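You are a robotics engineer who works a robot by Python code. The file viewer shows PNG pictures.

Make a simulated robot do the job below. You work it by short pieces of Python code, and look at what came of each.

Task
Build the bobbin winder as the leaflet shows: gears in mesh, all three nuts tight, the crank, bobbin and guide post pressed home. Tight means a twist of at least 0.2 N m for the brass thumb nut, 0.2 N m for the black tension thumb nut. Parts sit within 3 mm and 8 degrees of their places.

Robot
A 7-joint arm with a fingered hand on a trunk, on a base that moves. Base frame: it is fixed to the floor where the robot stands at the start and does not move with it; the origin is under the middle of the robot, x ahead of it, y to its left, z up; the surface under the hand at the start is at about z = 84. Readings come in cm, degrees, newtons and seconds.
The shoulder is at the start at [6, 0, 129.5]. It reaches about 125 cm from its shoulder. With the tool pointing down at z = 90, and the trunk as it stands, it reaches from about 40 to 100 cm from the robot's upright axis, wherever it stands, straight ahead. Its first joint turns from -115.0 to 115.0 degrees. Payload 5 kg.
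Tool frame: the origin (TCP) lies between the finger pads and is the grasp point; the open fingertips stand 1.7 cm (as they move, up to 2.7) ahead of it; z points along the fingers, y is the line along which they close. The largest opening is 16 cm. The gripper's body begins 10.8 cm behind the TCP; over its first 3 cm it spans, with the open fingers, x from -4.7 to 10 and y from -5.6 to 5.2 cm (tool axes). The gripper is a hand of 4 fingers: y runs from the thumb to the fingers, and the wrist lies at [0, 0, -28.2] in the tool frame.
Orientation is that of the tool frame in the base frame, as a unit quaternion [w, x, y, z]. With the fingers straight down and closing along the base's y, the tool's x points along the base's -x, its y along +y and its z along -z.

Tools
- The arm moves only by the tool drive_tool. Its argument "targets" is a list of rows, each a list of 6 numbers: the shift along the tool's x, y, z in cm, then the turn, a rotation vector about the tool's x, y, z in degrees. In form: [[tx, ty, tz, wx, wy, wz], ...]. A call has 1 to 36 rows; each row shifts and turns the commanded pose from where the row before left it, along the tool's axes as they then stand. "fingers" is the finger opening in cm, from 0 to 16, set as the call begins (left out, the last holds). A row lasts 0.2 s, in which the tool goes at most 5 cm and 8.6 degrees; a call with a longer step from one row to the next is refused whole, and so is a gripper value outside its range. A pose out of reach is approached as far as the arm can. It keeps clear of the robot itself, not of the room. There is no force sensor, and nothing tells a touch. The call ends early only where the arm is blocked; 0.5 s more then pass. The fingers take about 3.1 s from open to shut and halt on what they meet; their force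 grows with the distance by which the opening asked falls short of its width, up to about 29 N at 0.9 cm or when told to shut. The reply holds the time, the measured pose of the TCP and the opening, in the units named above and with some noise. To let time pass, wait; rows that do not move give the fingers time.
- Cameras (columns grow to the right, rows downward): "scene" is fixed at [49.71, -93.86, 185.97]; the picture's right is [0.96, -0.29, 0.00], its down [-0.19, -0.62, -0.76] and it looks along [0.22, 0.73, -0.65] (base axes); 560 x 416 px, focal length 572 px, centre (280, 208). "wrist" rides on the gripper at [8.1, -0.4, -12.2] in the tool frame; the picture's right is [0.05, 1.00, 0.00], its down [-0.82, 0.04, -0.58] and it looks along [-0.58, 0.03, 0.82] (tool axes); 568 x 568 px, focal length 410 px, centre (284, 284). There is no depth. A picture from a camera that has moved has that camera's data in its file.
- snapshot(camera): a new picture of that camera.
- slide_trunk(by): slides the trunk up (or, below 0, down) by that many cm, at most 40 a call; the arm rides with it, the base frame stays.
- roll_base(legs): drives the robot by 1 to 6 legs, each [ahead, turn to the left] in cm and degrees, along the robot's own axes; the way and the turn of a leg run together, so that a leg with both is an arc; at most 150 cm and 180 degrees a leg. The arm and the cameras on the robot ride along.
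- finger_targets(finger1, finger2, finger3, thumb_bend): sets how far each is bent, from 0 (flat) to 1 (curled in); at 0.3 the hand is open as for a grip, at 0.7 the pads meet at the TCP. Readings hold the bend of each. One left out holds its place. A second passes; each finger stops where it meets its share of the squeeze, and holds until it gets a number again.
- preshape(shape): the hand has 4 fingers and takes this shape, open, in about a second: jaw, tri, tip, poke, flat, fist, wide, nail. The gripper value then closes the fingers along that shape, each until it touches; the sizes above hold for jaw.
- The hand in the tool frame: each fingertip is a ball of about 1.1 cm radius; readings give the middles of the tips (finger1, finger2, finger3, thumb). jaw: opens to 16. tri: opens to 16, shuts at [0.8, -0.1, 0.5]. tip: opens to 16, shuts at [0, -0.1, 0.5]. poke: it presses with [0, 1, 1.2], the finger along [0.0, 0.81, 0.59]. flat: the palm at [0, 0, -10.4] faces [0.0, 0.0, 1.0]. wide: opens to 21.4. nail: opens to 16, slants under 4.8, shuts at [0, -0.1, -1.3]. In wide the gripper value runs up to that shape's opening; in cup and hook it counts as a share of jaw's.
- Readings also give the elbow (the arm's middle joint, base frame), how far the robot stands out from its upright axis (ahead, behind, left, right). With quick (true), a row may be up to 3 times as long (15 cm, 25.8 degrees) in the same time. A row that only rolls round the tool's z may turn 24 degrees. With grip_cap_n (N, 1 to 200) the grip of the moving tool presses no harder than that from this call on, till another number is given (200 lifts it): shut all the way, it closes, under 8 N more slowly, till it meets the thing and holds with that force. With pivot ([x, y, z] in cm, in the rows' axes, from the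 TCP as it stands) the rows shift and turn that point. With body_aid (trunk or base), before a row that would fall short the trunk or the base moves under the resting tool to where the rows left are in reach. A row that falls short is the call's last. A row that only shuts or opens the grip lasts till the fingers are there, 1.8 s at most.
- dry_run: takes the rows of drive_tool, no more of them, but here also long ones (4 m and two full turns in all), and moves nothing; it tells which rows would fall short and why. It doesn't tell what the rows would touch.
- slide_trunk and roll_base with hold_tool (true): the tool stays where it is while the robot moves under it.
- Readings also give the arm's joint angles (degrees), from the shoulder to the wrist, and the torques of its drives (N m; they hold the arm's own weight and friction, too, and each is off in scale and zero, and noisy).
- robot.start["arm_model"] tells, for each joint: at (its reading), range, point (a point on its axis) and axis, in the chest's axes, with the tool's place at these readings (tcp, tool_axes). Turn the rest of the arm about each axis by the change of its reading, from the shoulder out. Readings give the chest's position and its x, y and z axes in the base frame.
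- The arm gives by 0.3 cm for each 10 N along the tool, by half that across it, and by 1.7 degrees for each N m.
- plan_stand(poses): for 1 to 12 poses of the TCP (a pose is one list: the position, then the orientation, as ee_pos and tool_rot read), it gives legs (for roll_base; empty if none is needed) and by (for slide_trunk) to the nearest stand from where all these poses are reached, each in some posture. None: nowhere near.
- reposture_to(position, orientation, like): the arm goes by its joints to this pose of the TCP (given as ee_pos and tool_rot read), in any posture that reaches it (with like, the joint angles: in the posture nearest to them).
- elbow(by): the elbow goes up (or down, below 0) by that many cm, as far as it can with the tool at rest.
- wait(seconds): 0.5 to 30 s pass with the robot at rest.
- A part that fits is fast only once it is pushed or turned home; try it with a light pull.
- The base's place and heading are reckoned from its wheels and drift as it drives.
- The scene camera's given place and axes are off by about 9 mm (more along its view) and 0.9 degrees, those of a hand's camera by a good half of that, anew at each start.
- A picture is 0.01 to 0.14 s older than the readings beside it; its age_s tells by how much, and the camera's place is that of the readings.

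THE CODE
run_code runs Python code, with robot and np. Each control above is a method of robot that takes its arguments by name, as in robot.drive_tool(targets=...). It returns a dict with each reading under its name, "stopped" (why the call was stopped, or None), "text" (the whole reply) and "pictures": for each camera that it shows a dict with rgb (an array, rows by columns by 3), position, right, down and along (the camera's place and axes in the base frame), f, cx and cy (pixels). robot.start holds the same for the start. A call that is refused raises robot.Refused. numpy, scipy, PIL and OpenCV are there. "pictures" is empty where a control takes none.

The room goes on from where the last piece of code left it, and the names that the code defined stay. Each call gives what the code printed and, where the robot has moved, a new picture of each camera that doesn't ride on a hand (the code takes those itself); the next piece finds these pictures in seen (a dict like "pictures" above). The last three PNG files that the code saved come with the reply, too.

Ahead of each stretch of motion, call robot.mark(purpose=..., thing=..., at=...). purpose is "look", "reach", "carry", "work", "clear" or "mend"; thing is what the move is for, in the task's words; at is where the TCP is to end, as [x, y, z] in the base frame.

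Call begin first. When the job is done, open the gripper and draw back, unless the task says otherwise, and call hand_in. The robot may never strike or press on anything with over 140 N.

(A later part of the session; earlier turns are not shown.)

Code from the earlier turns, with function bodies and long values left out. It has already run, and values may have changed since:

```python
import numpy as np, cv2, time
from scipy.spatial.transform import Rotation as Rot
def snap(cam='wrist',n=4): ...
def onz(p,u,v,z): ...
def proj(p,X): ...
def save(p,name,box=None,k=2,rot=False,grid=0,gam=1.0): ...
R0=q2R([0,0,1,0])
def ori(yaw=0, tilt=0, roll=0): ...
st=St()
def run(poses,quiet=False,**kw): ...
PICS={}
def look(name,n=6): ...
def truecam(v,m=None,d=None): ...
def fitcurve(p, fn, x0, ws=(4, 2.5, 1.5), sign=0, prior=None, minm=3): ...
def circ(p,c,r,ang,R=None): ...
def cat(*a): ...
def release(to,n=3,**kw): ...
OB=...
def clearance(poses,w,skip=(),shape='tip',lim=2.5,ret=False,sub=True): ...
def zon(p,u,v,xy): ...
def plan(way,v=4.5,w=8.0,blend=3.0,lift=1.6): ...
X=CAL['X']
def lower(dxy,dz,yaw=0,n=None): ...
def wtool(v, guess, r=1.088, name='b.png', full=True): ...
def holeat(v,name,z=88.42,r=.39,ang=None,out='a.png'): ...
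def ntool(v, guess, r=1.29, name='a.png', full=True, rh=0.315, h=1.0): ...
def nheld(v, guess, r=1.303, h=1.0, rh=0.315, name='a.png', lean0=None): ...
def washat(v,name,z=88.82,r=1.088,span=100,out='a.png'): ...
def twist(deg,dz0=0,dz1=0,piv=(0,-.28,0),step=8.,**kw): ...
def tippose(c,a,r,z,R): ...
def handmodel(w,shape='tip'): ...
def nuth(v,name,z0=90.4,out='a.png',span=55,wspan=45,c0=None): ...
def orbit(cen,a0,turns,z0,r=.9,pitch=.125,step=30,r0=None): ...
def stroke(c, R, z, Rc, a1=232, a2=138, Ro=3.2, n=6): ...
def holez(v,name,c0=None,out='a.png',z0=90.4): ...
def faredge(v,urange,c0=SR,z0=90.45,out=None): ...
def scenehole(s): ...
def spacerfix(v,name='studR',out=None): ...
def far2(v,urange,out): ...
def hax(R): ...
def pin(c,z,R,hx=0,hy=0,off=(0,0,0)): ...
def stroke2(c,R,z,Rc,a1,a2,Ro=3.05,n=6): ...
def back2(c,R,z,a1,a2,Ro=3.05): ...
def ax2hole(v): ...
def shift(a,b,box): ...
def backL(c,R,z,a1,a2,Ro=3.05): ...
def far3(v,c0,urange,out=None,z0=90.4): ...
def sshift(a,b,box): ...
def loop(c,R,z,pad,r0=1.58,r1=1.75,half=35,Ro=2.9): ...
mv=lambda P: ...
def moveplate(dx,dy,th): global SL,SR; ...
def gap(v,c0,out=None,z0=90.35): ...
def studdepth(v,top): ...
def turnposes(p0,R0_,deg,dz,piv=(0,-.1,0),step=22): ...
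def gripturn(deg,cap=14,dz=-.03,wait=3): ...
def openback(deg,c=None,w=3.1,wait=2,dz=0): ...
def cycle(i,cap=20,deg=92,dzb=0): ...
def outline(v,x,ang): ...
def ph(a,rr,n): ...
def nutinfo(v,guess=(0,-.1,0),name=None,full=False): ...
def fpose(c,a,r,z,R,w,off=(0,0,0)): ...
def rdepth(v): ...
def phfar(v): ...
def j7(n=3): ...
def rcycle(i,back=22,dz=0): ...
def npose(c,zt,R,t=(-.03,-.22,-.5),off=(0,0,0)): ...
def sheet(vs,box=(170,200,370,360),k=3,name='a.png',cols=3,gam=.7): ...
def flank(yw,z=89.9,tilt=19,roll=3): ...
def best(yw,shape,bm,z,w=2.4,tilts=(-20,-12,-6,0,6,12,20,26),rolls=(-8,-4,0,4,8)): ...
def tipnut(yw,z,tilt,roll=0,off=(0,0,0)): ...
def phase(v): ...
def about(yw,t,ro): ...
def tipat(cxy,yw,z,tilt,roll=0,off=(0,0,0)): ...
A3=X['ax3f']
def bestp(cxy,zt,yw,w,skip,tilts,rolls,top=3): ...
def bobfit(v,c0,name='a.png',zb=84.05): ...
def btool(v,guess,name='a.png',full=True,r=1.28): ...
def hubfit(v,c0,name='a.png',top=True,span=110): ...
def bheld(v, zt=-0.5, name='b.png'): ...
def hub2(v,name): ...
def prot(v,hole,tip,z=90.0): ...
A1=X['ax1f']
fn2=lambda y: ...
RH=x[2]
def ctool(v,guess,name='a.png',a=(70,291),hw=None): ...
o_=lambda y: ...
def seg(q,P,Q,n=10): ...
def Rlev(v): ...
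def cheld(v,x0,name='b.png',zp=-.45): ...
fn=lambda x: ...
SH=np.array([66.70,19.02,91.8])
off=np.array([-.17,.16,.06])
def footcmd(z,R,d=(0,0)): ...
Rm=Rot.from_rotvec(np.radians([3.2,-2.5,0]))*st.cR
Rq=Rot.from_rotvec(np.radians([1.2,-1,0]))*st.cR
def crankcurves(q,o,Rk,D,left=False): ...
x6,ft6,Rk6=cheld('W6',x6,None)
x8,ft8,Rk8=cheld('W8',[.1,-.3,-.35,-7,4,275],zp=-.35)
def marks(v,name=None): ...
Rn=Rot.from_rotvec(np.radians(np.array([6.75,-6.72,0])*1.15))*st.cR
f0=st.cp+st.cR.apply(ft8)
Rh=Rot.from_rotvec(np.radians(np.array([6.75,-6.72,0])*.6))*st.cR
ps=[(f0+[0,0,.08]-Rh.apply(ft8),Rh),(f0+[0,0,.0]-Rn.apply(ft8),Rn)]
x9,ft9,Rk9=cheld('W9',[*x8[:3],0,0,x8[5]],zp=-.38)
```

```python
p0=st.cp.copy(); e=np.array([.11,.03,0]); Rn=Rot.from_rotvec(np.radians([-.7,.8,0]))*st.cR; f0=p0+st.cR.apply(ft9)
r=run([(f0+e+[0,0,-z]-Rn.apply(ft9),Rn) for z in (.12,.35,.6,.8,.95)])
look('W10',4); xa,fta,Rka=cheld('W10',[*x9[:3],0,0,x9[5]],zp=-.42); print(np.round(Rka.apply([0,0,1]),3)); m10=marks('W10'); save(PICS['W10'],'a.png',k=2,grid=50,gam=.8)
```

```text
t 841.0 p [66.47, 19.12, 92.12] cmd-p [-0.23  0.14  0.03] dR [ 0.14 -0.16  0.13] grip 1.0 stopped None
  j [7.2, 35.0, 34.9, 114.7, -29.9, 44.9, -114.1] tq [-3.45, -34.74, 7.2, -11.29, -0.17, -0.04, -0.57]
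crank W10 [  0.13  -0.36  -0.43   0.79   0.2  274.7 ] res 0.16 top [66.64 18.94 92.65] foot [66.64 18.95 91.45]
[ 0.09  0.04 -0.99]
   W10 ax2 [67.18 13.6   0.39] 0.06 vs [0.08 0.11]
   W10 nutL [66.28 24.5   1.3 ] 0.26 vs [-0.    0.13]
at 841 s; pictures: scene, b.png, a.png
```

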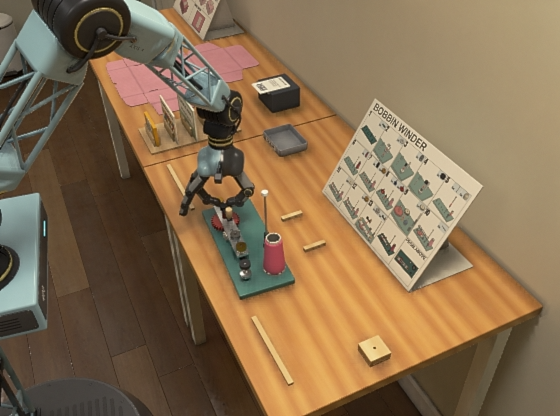

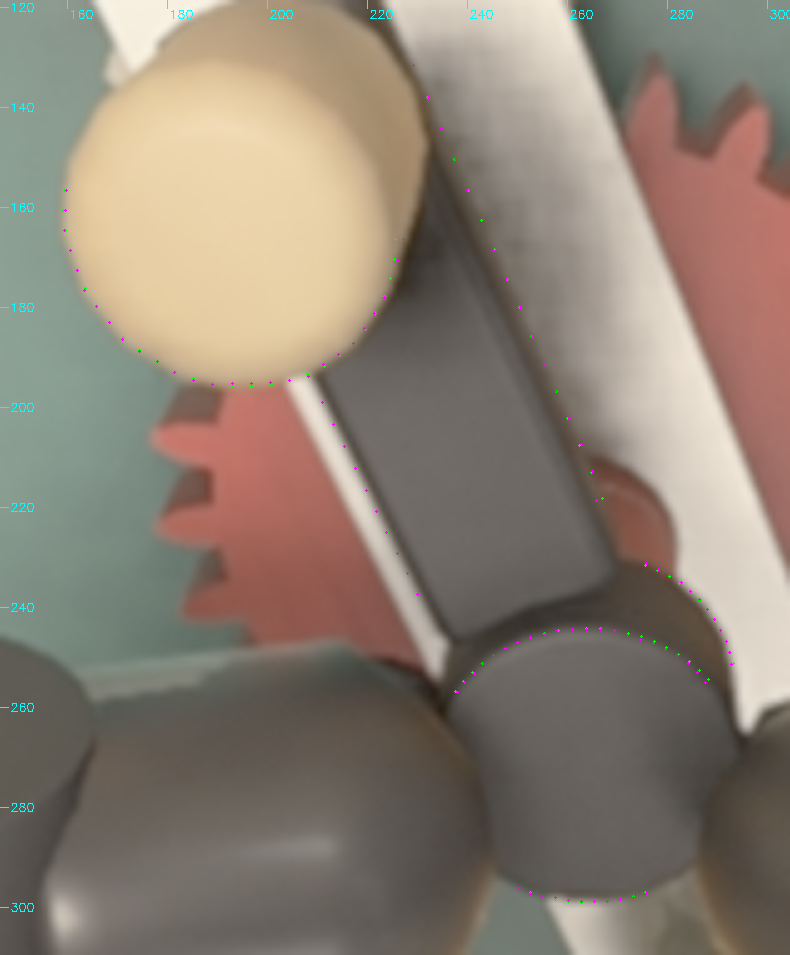

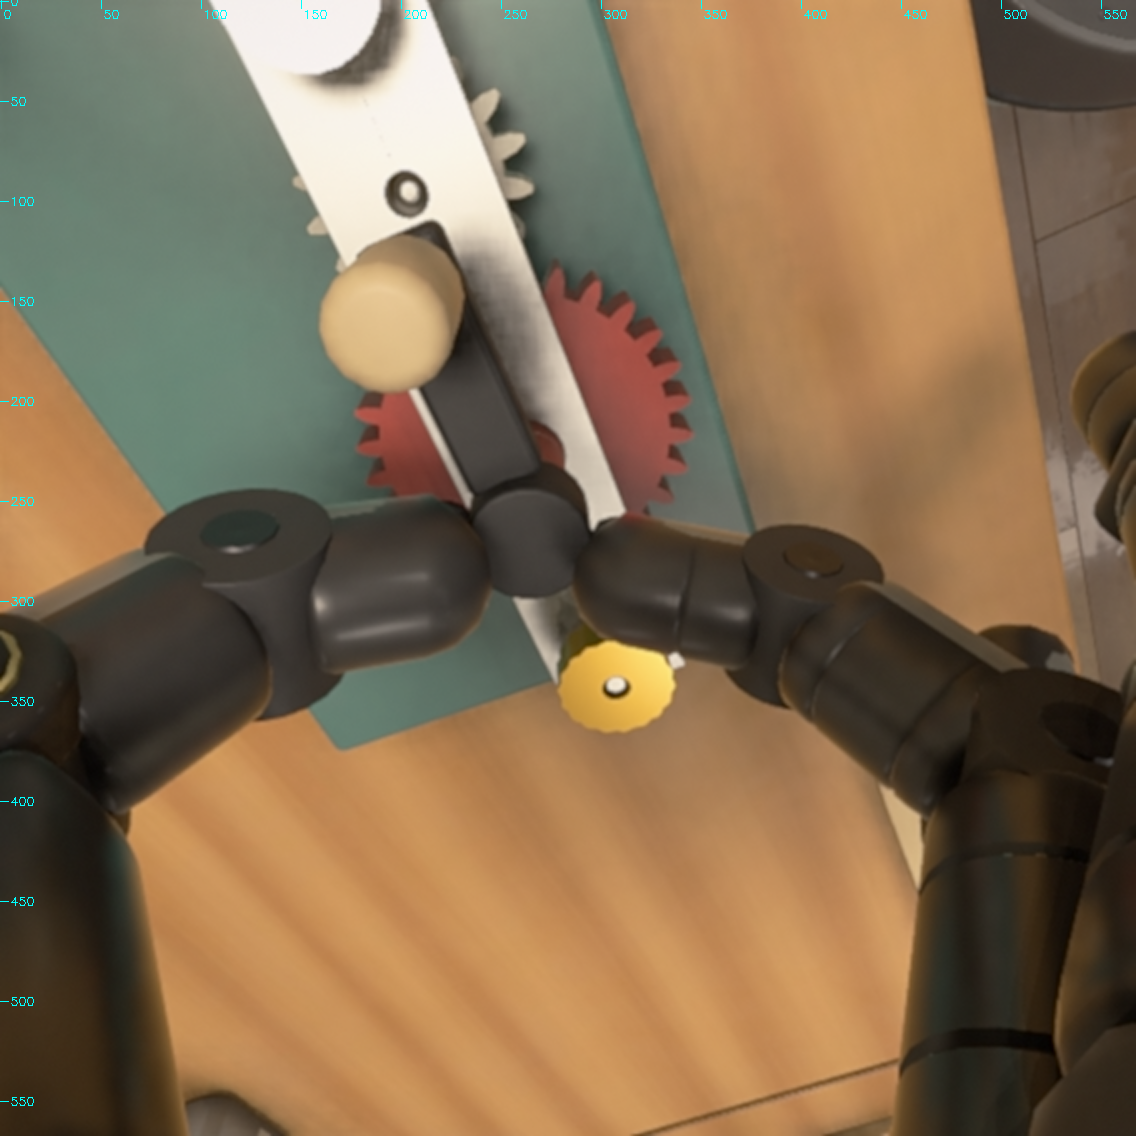

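```python
robot.mark(purpose='work',thing='crank (press home)',at=[float(st.p[0]),float(st.p[1]),91.5])
lower((.03,.07),-.7,n=3)
look('W11',4); xb_,ftb,Rkb=cheld('W11',xa,zp=-.45); print(np.round(Rkb.apply([0,0,1]),3)); m11=marks('W11'); print(st.r['fingertips']); save(PICS['W11'],'a.png',k=2,grid=50,gam=.8)
```

```text
t 842.0 p [66.43, 19.22, 91.77] cmd-p [-0.16  0.11 -0.32] dR [0.28 0.23 0.11] grip 1.22 stopped None
  j [6.7, 35.3, 34.6, 114.6, -30.3, 44.5, -113.5] tq [-4.61, -28.33, 6.6, -7.51, 0.16, -0.49, -0.5]
crank W11 [  0.13  -0.32  -0.53  -0.48  -0.63 274.77] res 0.22 top [66.76 19.08 92.3 ] foot [66.77 19.07 91.1 ]
[ 0.07  0.06 -1.  ]
   W11 ax2 [67.25 13.55  0.38] 0.04 vs [0.15 0.06]
   W11 nutL [66.36 24.33  1.3 ] 0.29 vs [ 0.08 -0.04]
[[3.03, 9.56, 0.49], [0.04, 1.51, -1.21], [-2.97, 9.53, 0.44], [-0.03, -2.22, -1.48]]
at 842 s; pictures: scene, b.png, a.png
```

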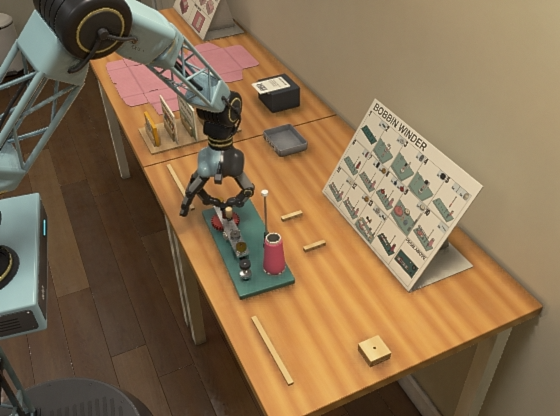

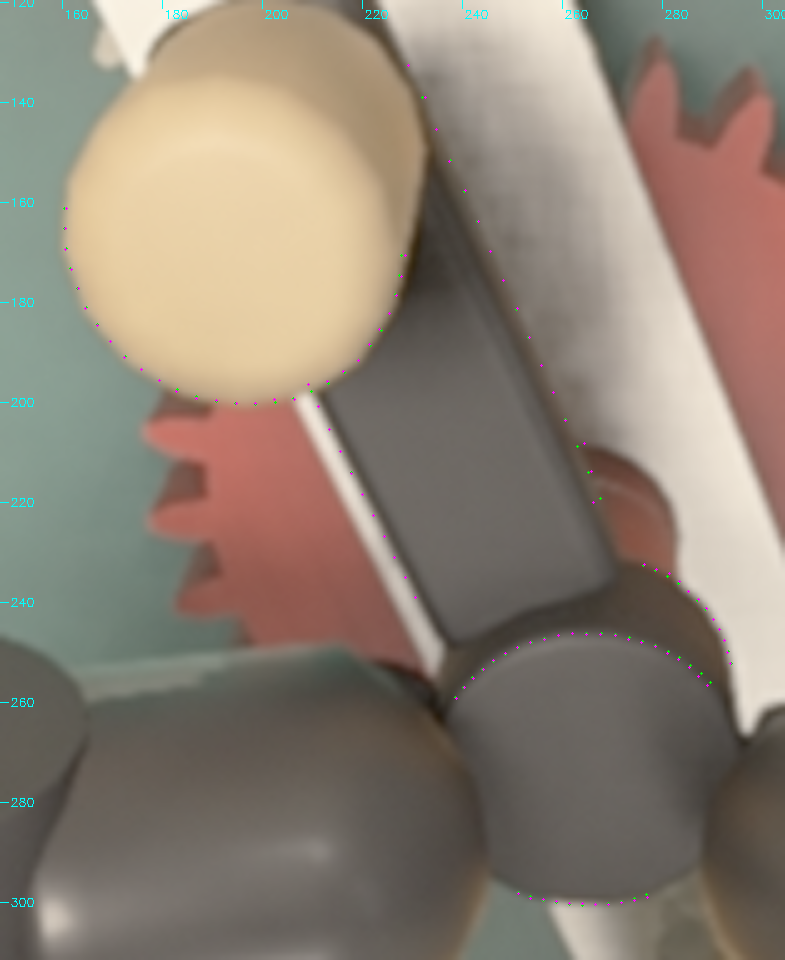

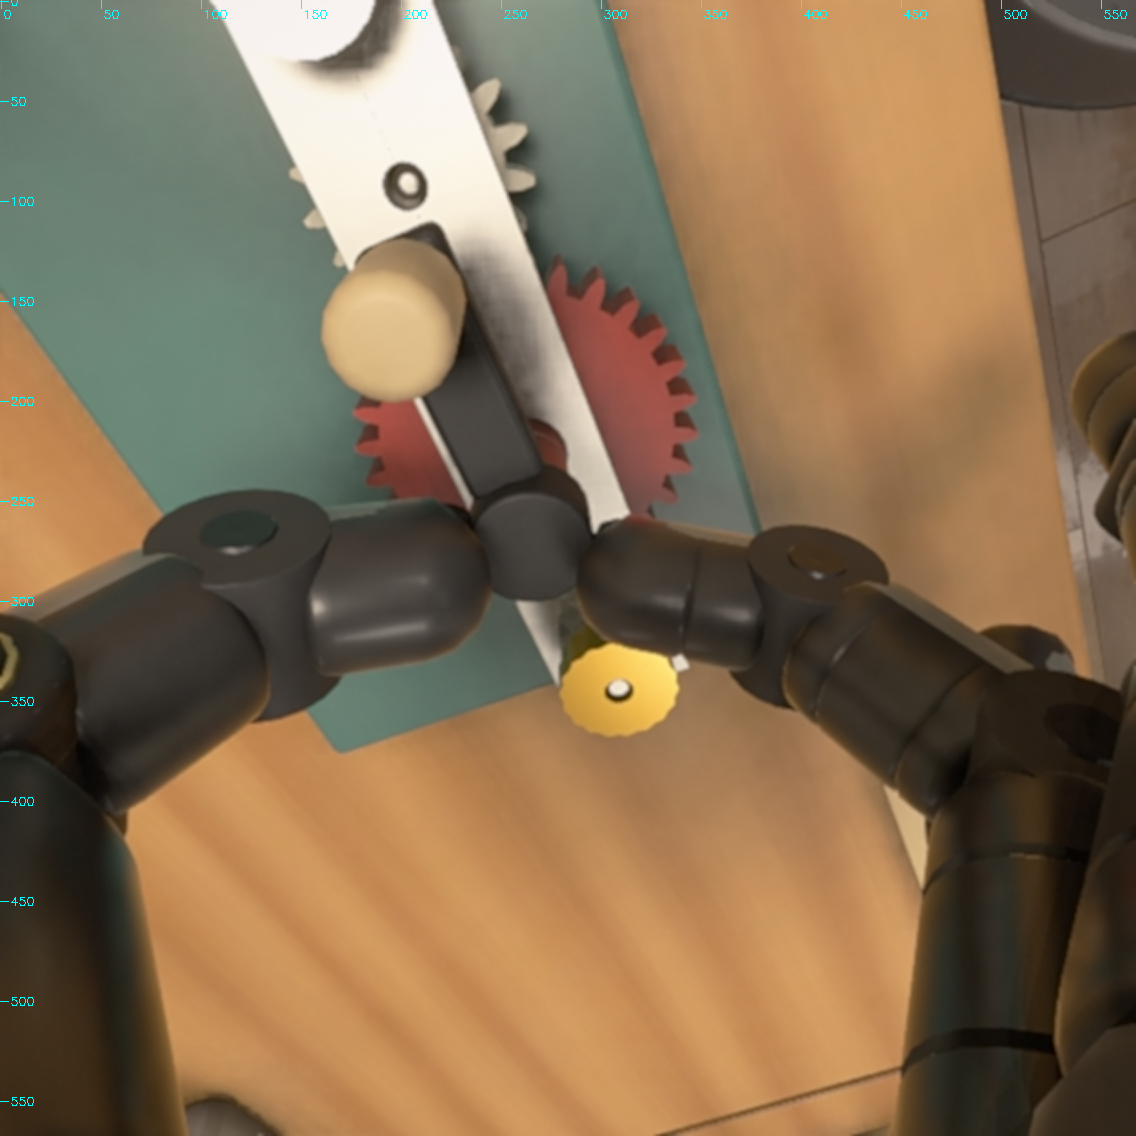

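```python
p0=st.cp.copy()
r=run([(p0+[0,0,-z],st.cR) for z in (.05,.2,.4,.6,.75,.75)],fingers=0,grip_cap_n=22)
look('W12',4); xc,ftc,Rkc=cheld('W12',xb_,zp=-.65); print(np.round(Rkc.apply([0,0,1]),3)); m12=marks('W12'); print(st.r['fingertips']); sheet(['W10','W11','W12'],box=(150,70,360,380),k=3,gam=.7,name='a.png')
```

```text
t 843.3 p [66.51, 19.18, 91.63] cmd-p [-0.24  0.15 -0.93] dR [0.24 0.48 0.1 ] grip 1.46 stopped None
  j [6.6, 35.5, 34.4, 114.6, -30.7, 44.3, -113.3] tq [-4.81, -20.44, 4.13, -4.1, 0.24, -0.95, -0.6]
crank W12 [  0.13  -0.26  -0.67  -0.35  -0.04 274.88] res 0.16 top [66.86 19.02 92.3 ] foot [66.86 19.01 91.1 ]
[ 0.07  0.04 -1.  ]
   W12 ax2 [67.3  13.49  0.38] 0.05 vs [0.2  0.01]
   W12 nutL [66.38 24.28  1.3 ] 0.23 vs [ 0.11 -0.09]
[[3.03, 9.56, 0.49], [0.0, 1.66, -1.28], [-2.97, 9.53, 0.44], [-0.02, -2.12, -1.5]]
at 843 s; pictures: scene, b.png, a.png
```

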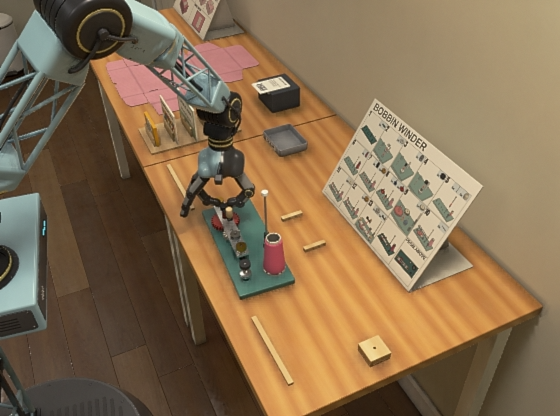

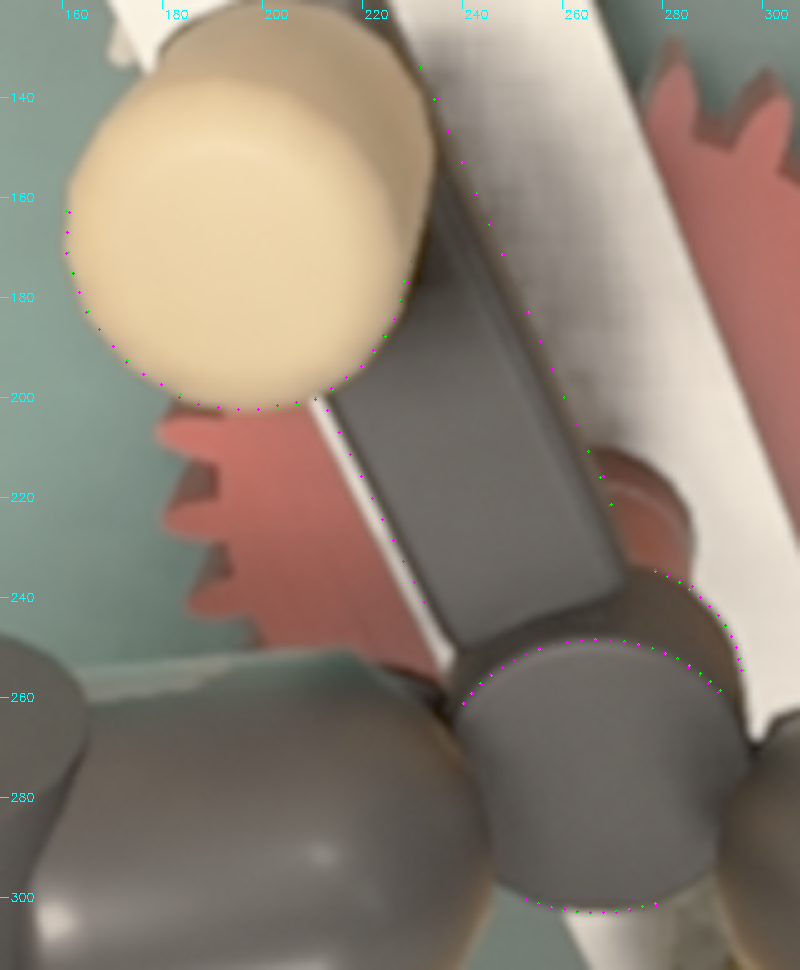

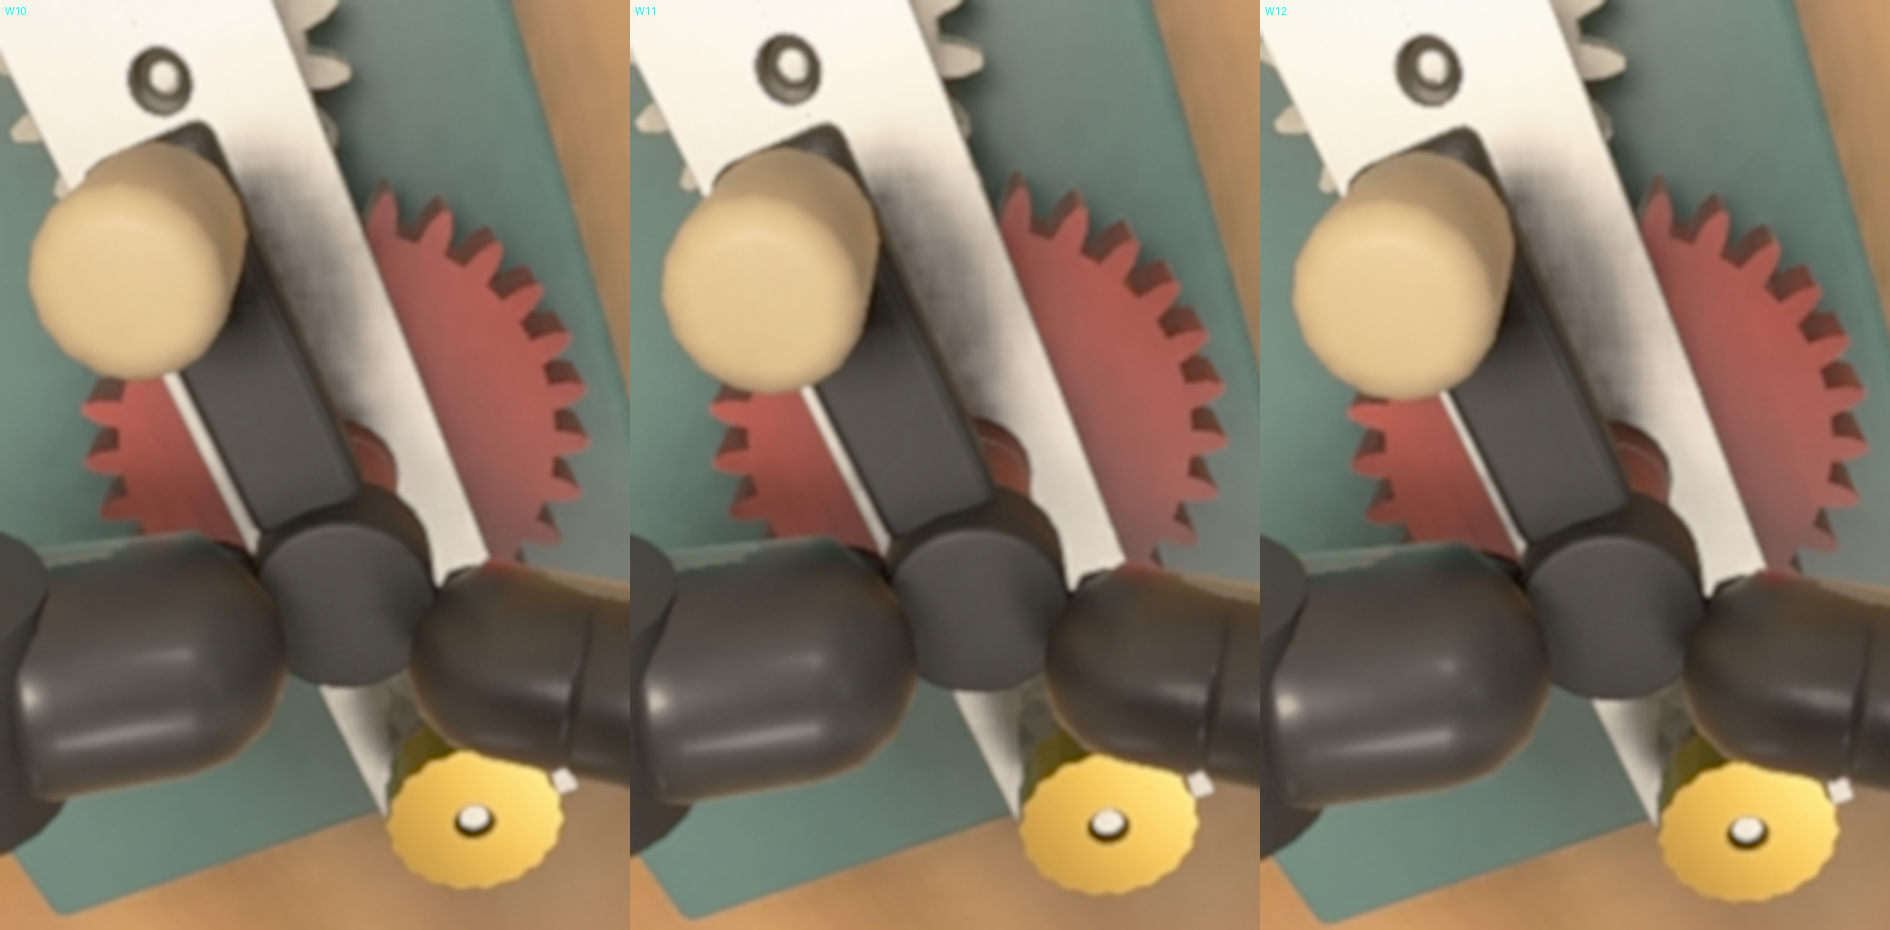

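```python
p0=st.cp.copy()
r=run([(p0+[0,0,z],st.cR) for z in (.45,.95,1.35,1.6)])
look('W13',4); xd,ftd,Rkd=cheld('W13',xb_,zp=-.38); m13=marks('W13'); print(st.r['fingertips']); sheet(['W11','W12','W13'],box=(150,70,360,380),k=3,gam=.7,name='a.png')
```

```text
t 844.6 p [66.39, 19.19, 92.14] cmd-p [-0.12  0.14  0.16] dR [0.17 0.   0.21] grip 0.98 stopped None
  j [7.0, 35.0, 34.9, 114.7, -29.9, 44.9, -113.9] tq [-2.87, -35.09, 9.47, -11.64, 0.36, 0.14, -0.53]
crank W13 [  0.12  -0.33  -0.43   0.13  -0.67 274.86] res 0.21 top [66.77 19.03 92.53] foot [66.79 19.04 91.33]
   W13 ax2 [67.29 13.53  0.38] 0.05 vs [0.19 0.04]
   W13 nutL [66.4  24.36  1.3 ] 0.23 vs [ 0.12 -0.  ]
[[3.03, 9.36, 0.49], [0.02, 1.41, -1.01], [-3.04, 9.42, 0.53], [-0.02, -2.18, -1.34]]
at 845 s; pictures: scene, b.png, a.png
```

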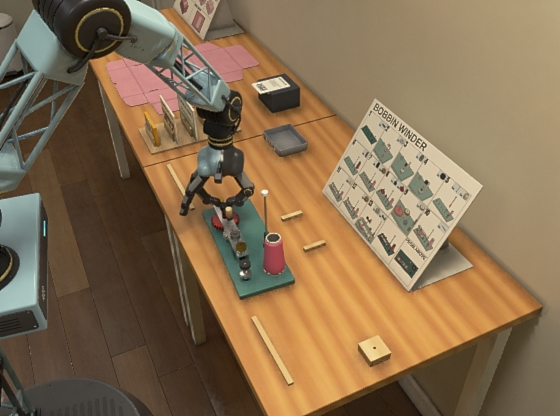

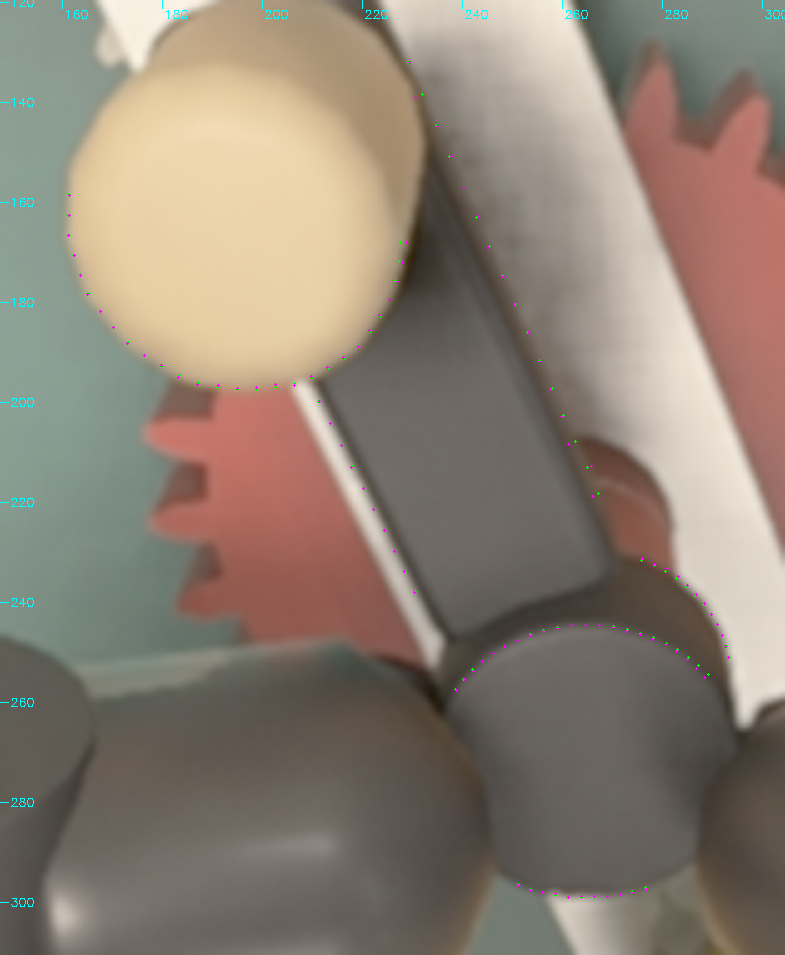

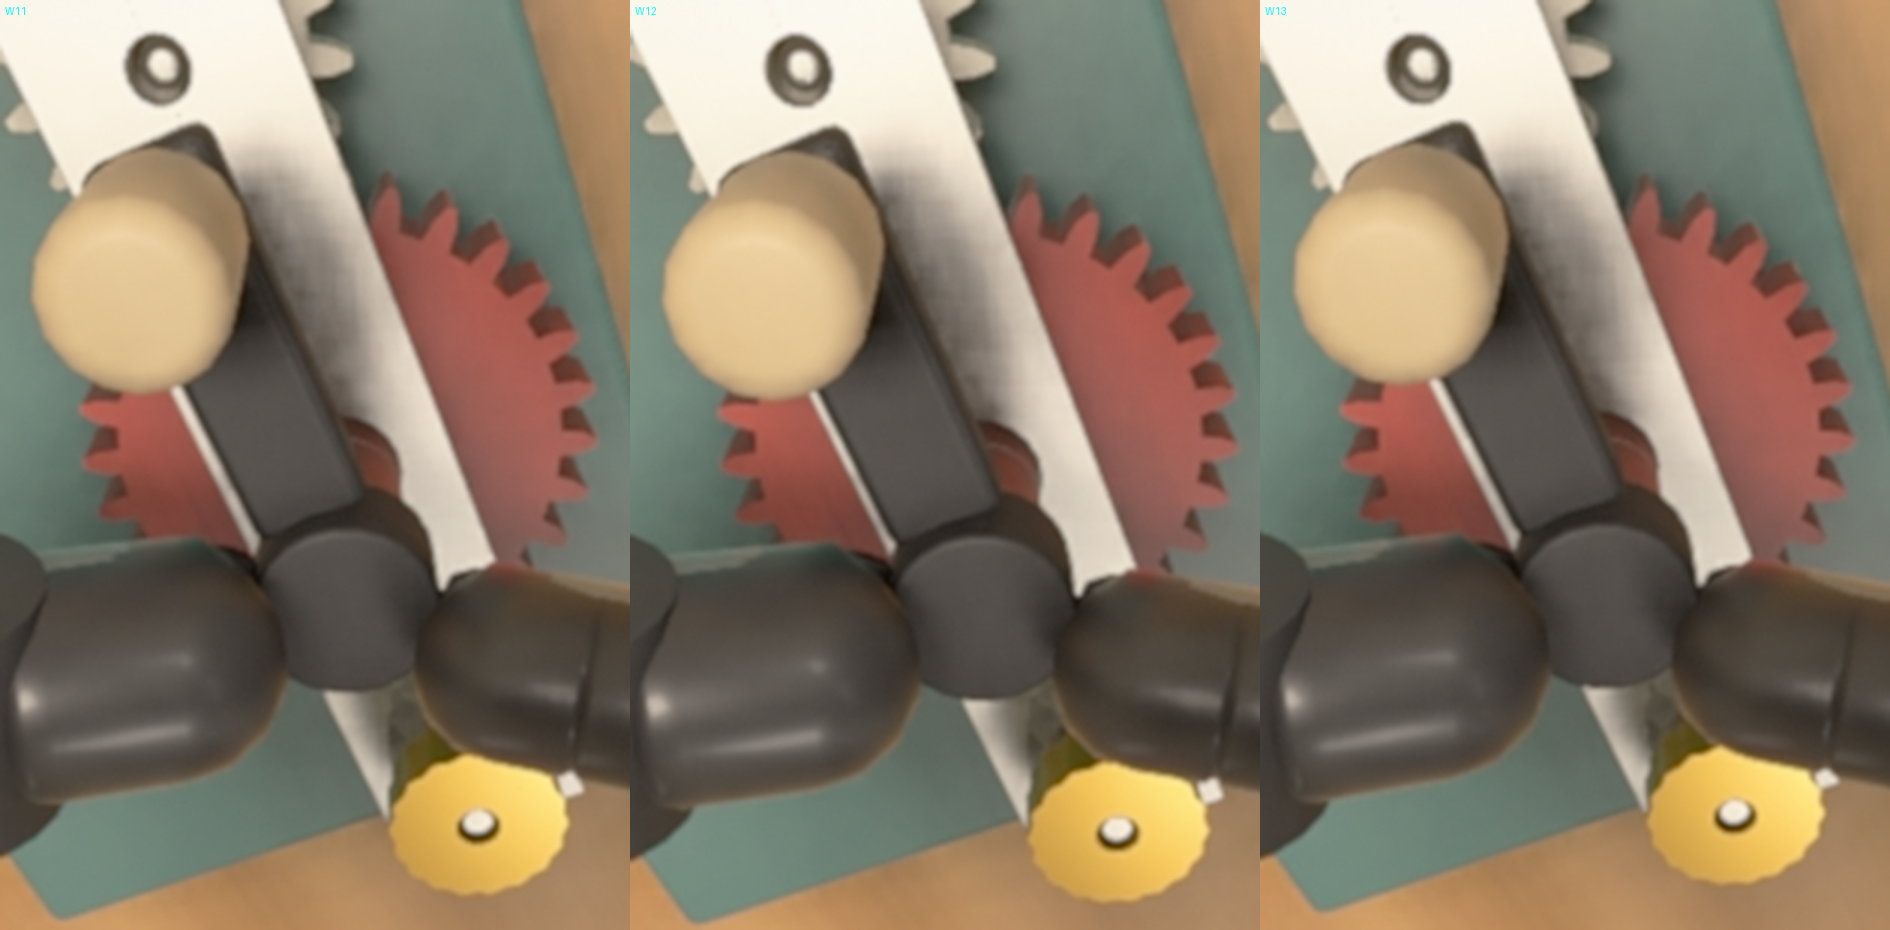

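```python
p1=st.cp.copy()
r=run([(p1+[0,0,z],st.cR) for z in (.15,.28)])
look('W14',4); xe,fte,Rke=cheld('W14',xd,zp=-.38,name=None); m14=marks('W14'); print(st.r['fingertips']); sheet(['W12','W13','W14'],box=(240,160,350,270),k=6,gam=.7,name='a.png')
```

```text
t 845.3 p [66.42, 19.18, 92.18] cmd-p [-0.15  0.15  0.4 ] dR [0.17 0.   0.21] grip 0.86 stopped None
  j [7.2, 35.1, 35.0, 114.6, -29.8, 45.0, -114.0] tq [-3.75, -40.3, 9.32, -13.64, -0.07, 0.01, -0.55]
crank W14 [  0.13  -0.3   -0.39   0.05  -0.68 274.81] res 0.2 top [66.77 19.02 92.56] foot [66.78 19.03 91.36]
   W14 ax2 [67.29 13.53  0.38] 0.04 vs [0.19 0.04]
   W14 nutL [66.39 24.37  1.3 ] 0.26 vs [0.11 0.  ]
[[3.03, 9.36, 0.49], [-0.02, 1.5, -1.04], [-3.04, 9.42, 0.53], [0.0, -2.07, -1.29]]
at 845 s; pictures: scene, a.png
```

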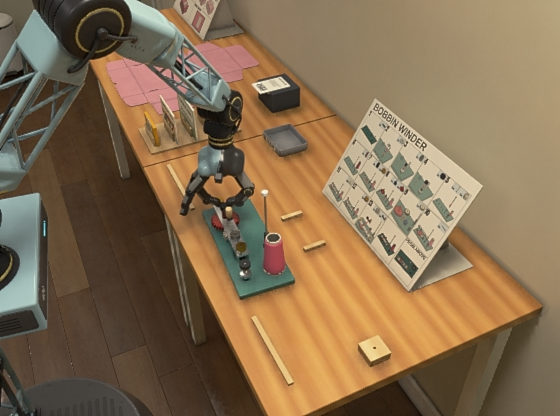

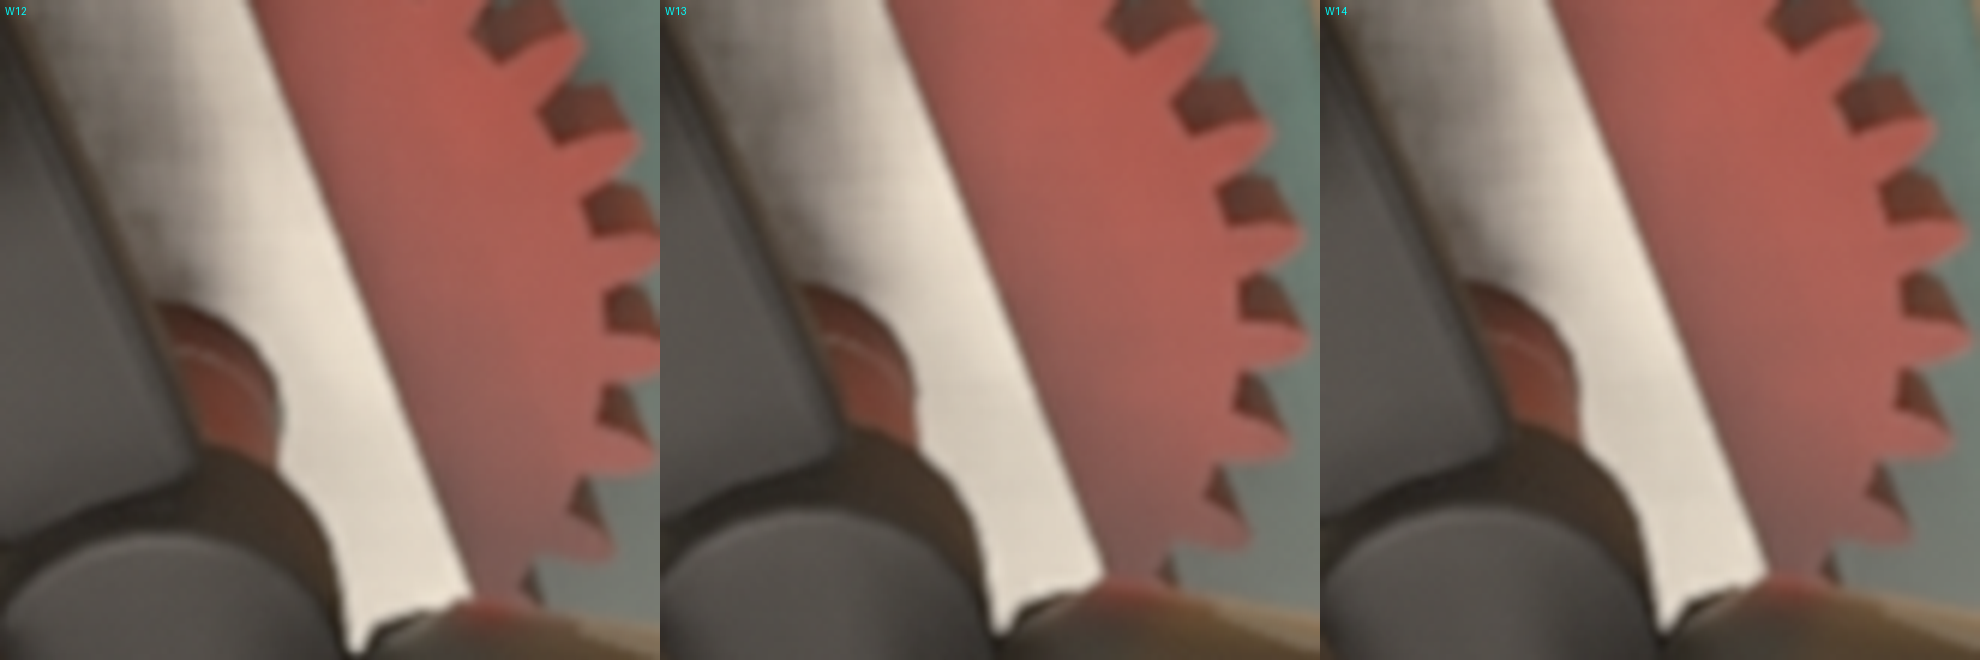

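```python
p1=st.cp.copy(); zt=91.55
r=run([(np.r_[p1[:2],z],st.cR) for z in (p1[2]-.35,p1[2]-.75,zt)])
look('W15',4); xf,ftf,Rkf=cheld('W15',xb_,zp=-.5,name=None); m15=marks('W15')
out=[]
for k in PICS:
    if k[0] not in 'TU' : continue
    try: q=truecam(k)
    except Exception: continue
    c_=np.r_[A1[:2],90.5]; d=c_-q['position']; 
    if d@q['along']<5: continue
    u,v=proj(q,c_)[:2]; el=np.degrees(np.arctan2(np.hypot(*d[:2]),-d[2]))
    if 50<u<520 and 50<v<500:
        px=PICS[k]['rgb'][int(v)-2:int(v)+3,int(u)-2:int(u)+3].reshape(-1,3).mean(0)
        if px[0]>1.6*px[1]: out.append((round(el),round(float(d@q['along']),1),k,int(u),int(v)))
print(sorted(out,reverse=True)[:12])
for (el,dd_,k,u,v),nm in zip(sorted(out,reverse=True)[:2],('a.png','b.png')): save(PICS[k],nm,(u-45,v-60,u+45,v+50),9,grid=5,gam=.7)
```

```text
t 846.3 p [66.71, 19.23, 91.91] cmd-p [-0.44  0.1  -0.36] dR [0.2  0.16 0.21] grip 1.06 stopped None
  j [6.8, 35.4, 34.7, 114.4, -30.3, 44.7, -113.7] tq [-5.26, -28.59, 5.76, -8.59, 0.03, -0.87, -0.61]
crank W15 [  0.14  -0.27  -0.5   -0.53   0.09 274.94] res 0.18 top [66.91 19.04 92.35] foot [66.9  19.03 91.15]
   W15 ax2 [67.35 13.49  0.38] 0.05 vs [0.25 0.01]
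   W15 nutL [66.44 24.29  1.3 ] 0.22 vs [ 0.16 -0.08]
[(64, 20.0, 'T33', 255, 359), (64, 19.8, 'T32', 255, 358), (64, 19.5, 'T34', 253, 358), (59, 17.1, 'T31', 286, 321), (58, 17.0, 'T35', 283, 317), (49, 17.0, 'T53_0', 255, 378), (49, 16.9, 'T54', 295, 384), (49, 16.7, 'T52', 215, 376), (49, 16.7, 'T51', 215, 375), (48, 17.0, 'T53_1', 296, 380), (48, 16.8, 'T50', 219, 370), (47, 17.0, 'T6', 202, 354)]
at 846 s; pictures: scene, a.png, b.png
```

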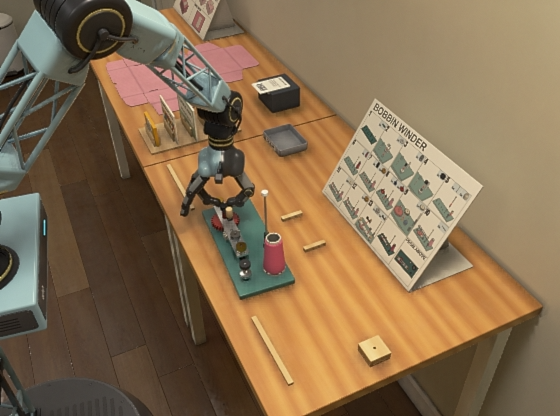

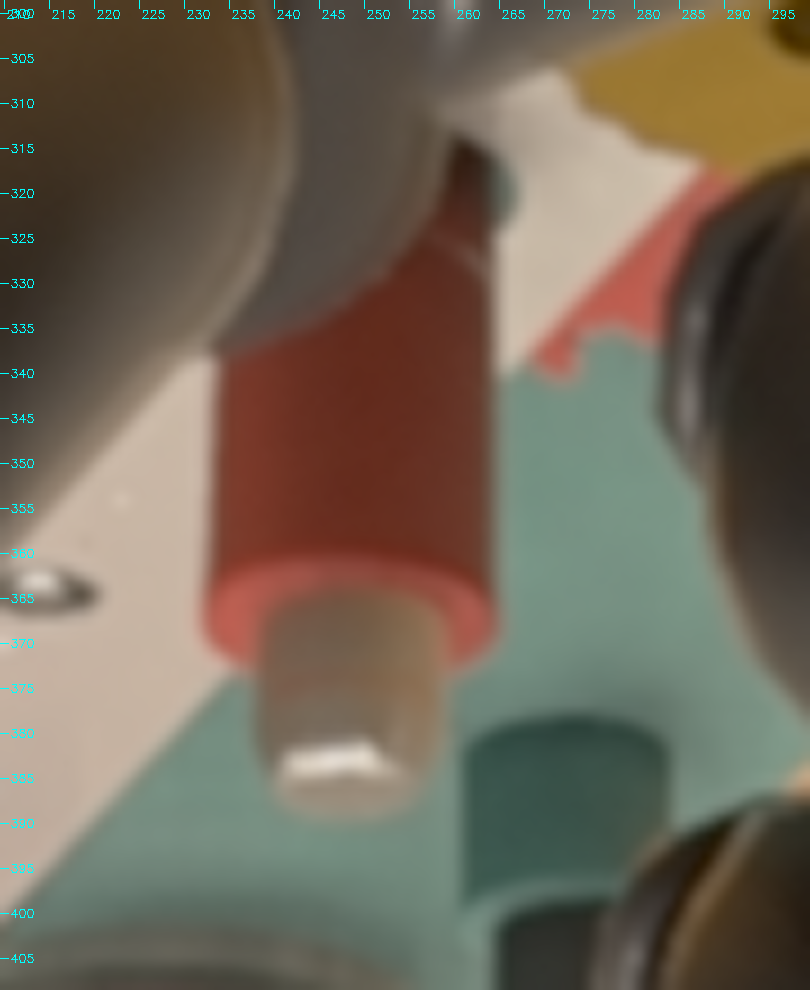

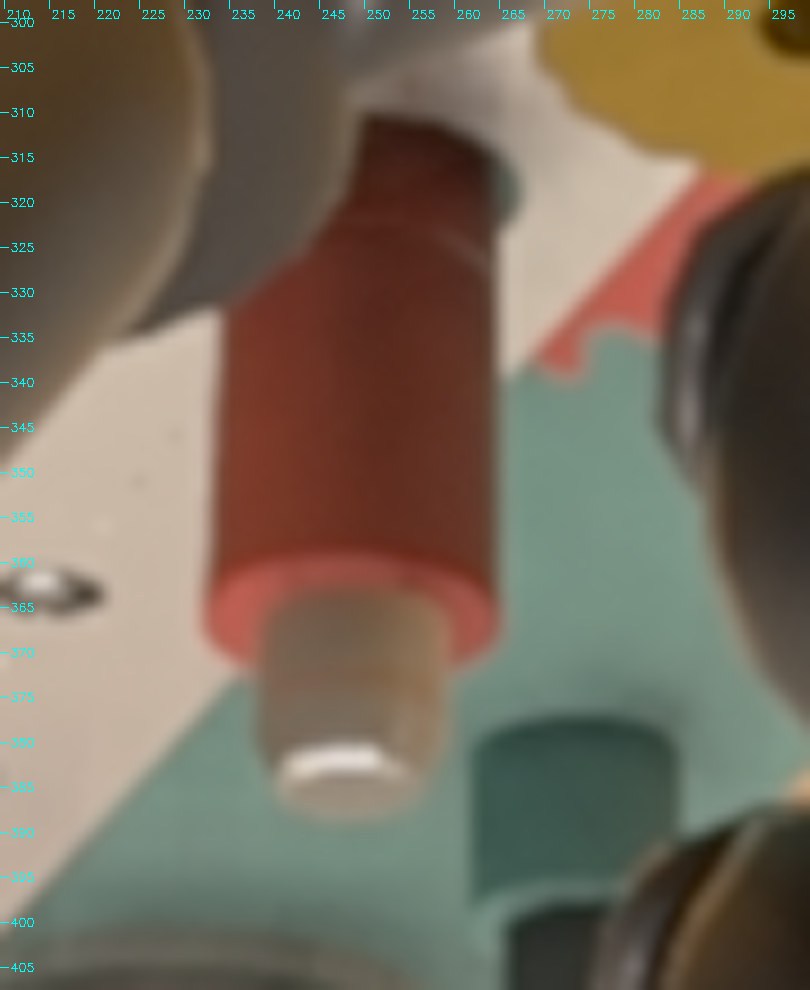

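```python
q=truecam('T32'); c_=onz(q,249.5,319,88.42); print(np.round(c_,2),'shoulder',round(zon(q,248.5,366.3,c_),2),'tip',round(zon(q,247.7,385.3,c_),2))
q=truecam('T52'); uv=proj(q,np.r_[A1[:2],90.3]); u,v=int(uv[0]),int(uv[1]); save(PICS['T53_0'],'a.png',(210,320,300,430),9,grid=5,gam=.7)
robot.mark(purpose='clear',thing='crank',at=[float(st.p[0])-4,float(st.p[1])+3,106.])
r=run([(st.cp+[0,0,.25],st.cR)],fingers=3.2)
if r['grip_width']<2.9: r=release(3.2,1)
look('W16'); print(r['grip_width']); xg,ftg,Rkg=cheld('W16',xb_,zp=-.5); m16=marks('W16')
```

```text
[66.28 19.12 88.42] shoulder 91.02 tip 91.96
t 846.9 p [66.69, 19.25, 91.86] cmd-p [-0.42  0.08 -0.06] dR [0.2  0.16 0.21] grip 1.24 stopped None
  j [6.8, 35.4, 34.7, 114.5, -30.2, 44.7, -113.6] tq [-4.27, -32.86, 7.8, -9.93, 0.11, -0.38, -0.59]
3.24
crank W16 [  0.28  -0.3   -0.71   0.17  -0.71 275.42] res 0.2 top [66.66 18.9  92.33] foot [66.68 18.9  91.13]
   W16 ax2 [67.18 13.44  0.38] 0.05 vs [ 0.08 -0.04]
   W16 nutL [66.28 24.23  1.3 ] 0.29 vs [ 0.01 -0.13]
at 848 s; pictures: scene, a.png, b.png
```

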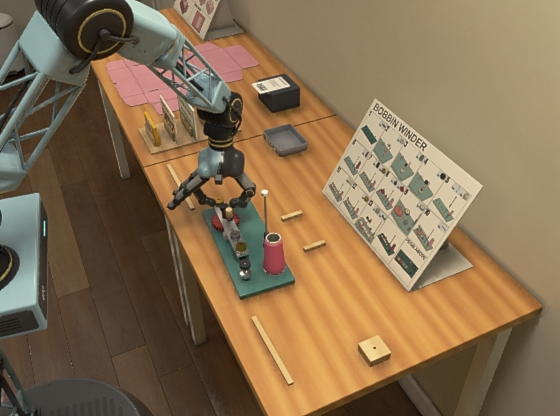

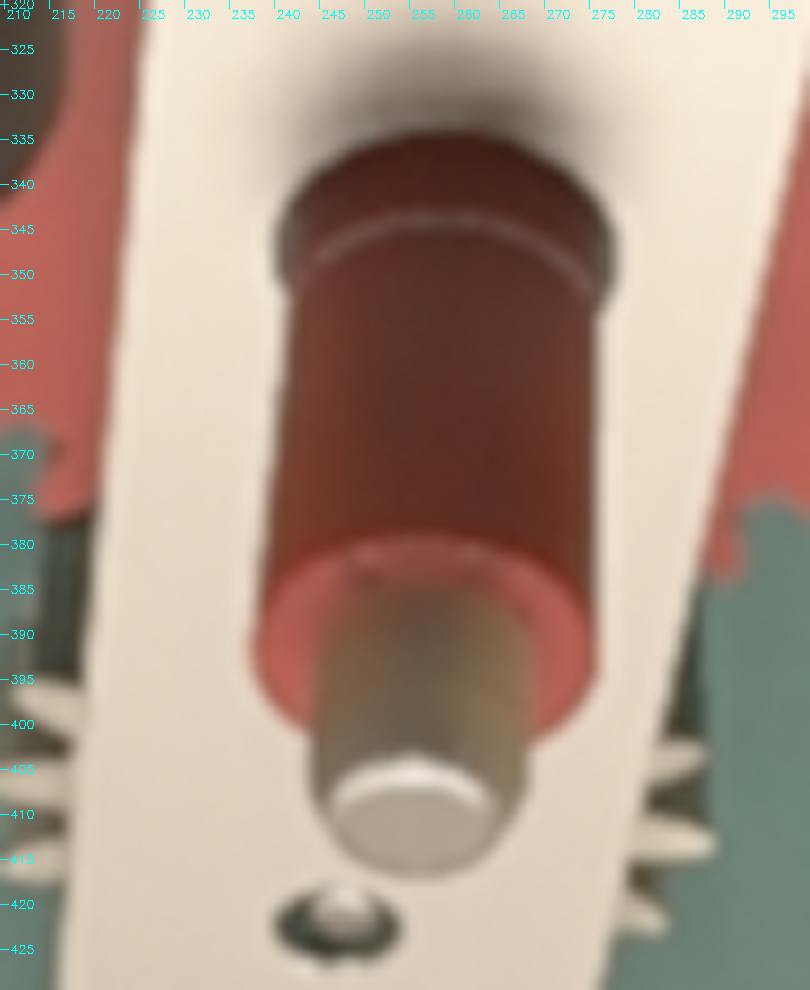

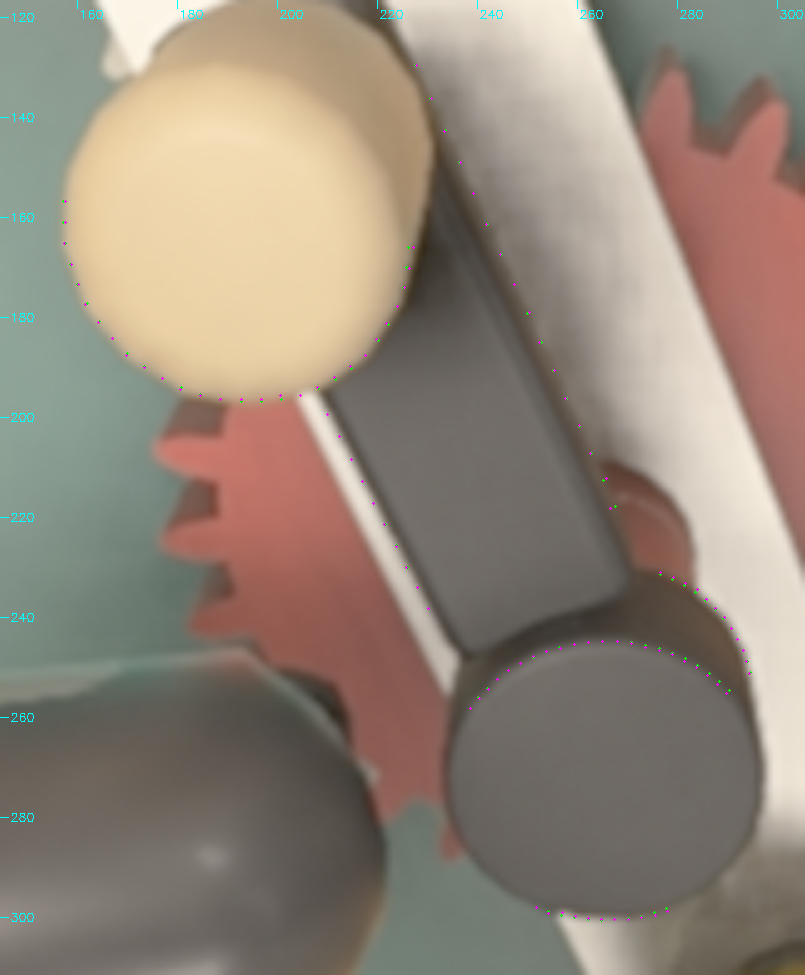

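```python
OB['chub']=(66.7,19.0,1.1,92.3); OB['chandle']=(67.1,14.5,.8,94.6)
way=[(st.cp+[0,0,6],None),(np.array([61,18,104.]),ori(50,0,0)),(np.array([53,12,108.]),ori(8,0,0))]
ps=plan(way,v=3.5,w=8,lift=1.2,blend=2.5); o=clearance(ps[:3],5,shape='nail',lim=3,ret=True,skip=('red',)); o2=clearance(ps[3:],14,shape='nail',lim=3,ret=True); print(o,o2)
assert (not o2 or o2[0][0][0]>.8) and o[0][0][0]>.3
robot.mark(purpose='clear',thing='finished bobbin winder',at=[53,12,108])
run(ps,fingers=12)
look('Z1',10); save(PICS['Z1'],'a.png',k=2.5,gam=.8)
S=snap('scene',10); PICS['S3']=S; save(S,'b.png',(150,100,420,400),5,gam=.85)
```

```text
[((1.3, 'ttip', 0), 'chub'), ((2.57, 'ttip', 0), 'chandle')] []
t 851.1 p [53.21, 11.82, 107.99] cmd-p [-0.21  0.18  0.01] dR [ 0.22  0.13 -0.02] grip 11.8 stopped None
  j [17.3, 0.8, 34.3, 132.3, -1.0, 47.0, -80.4] tq [-3.92, -14.13, 1.71, -13.74, 0.02, -0.11, -0.55]
at 851 s; pictures: scene, a.png, b.png
```

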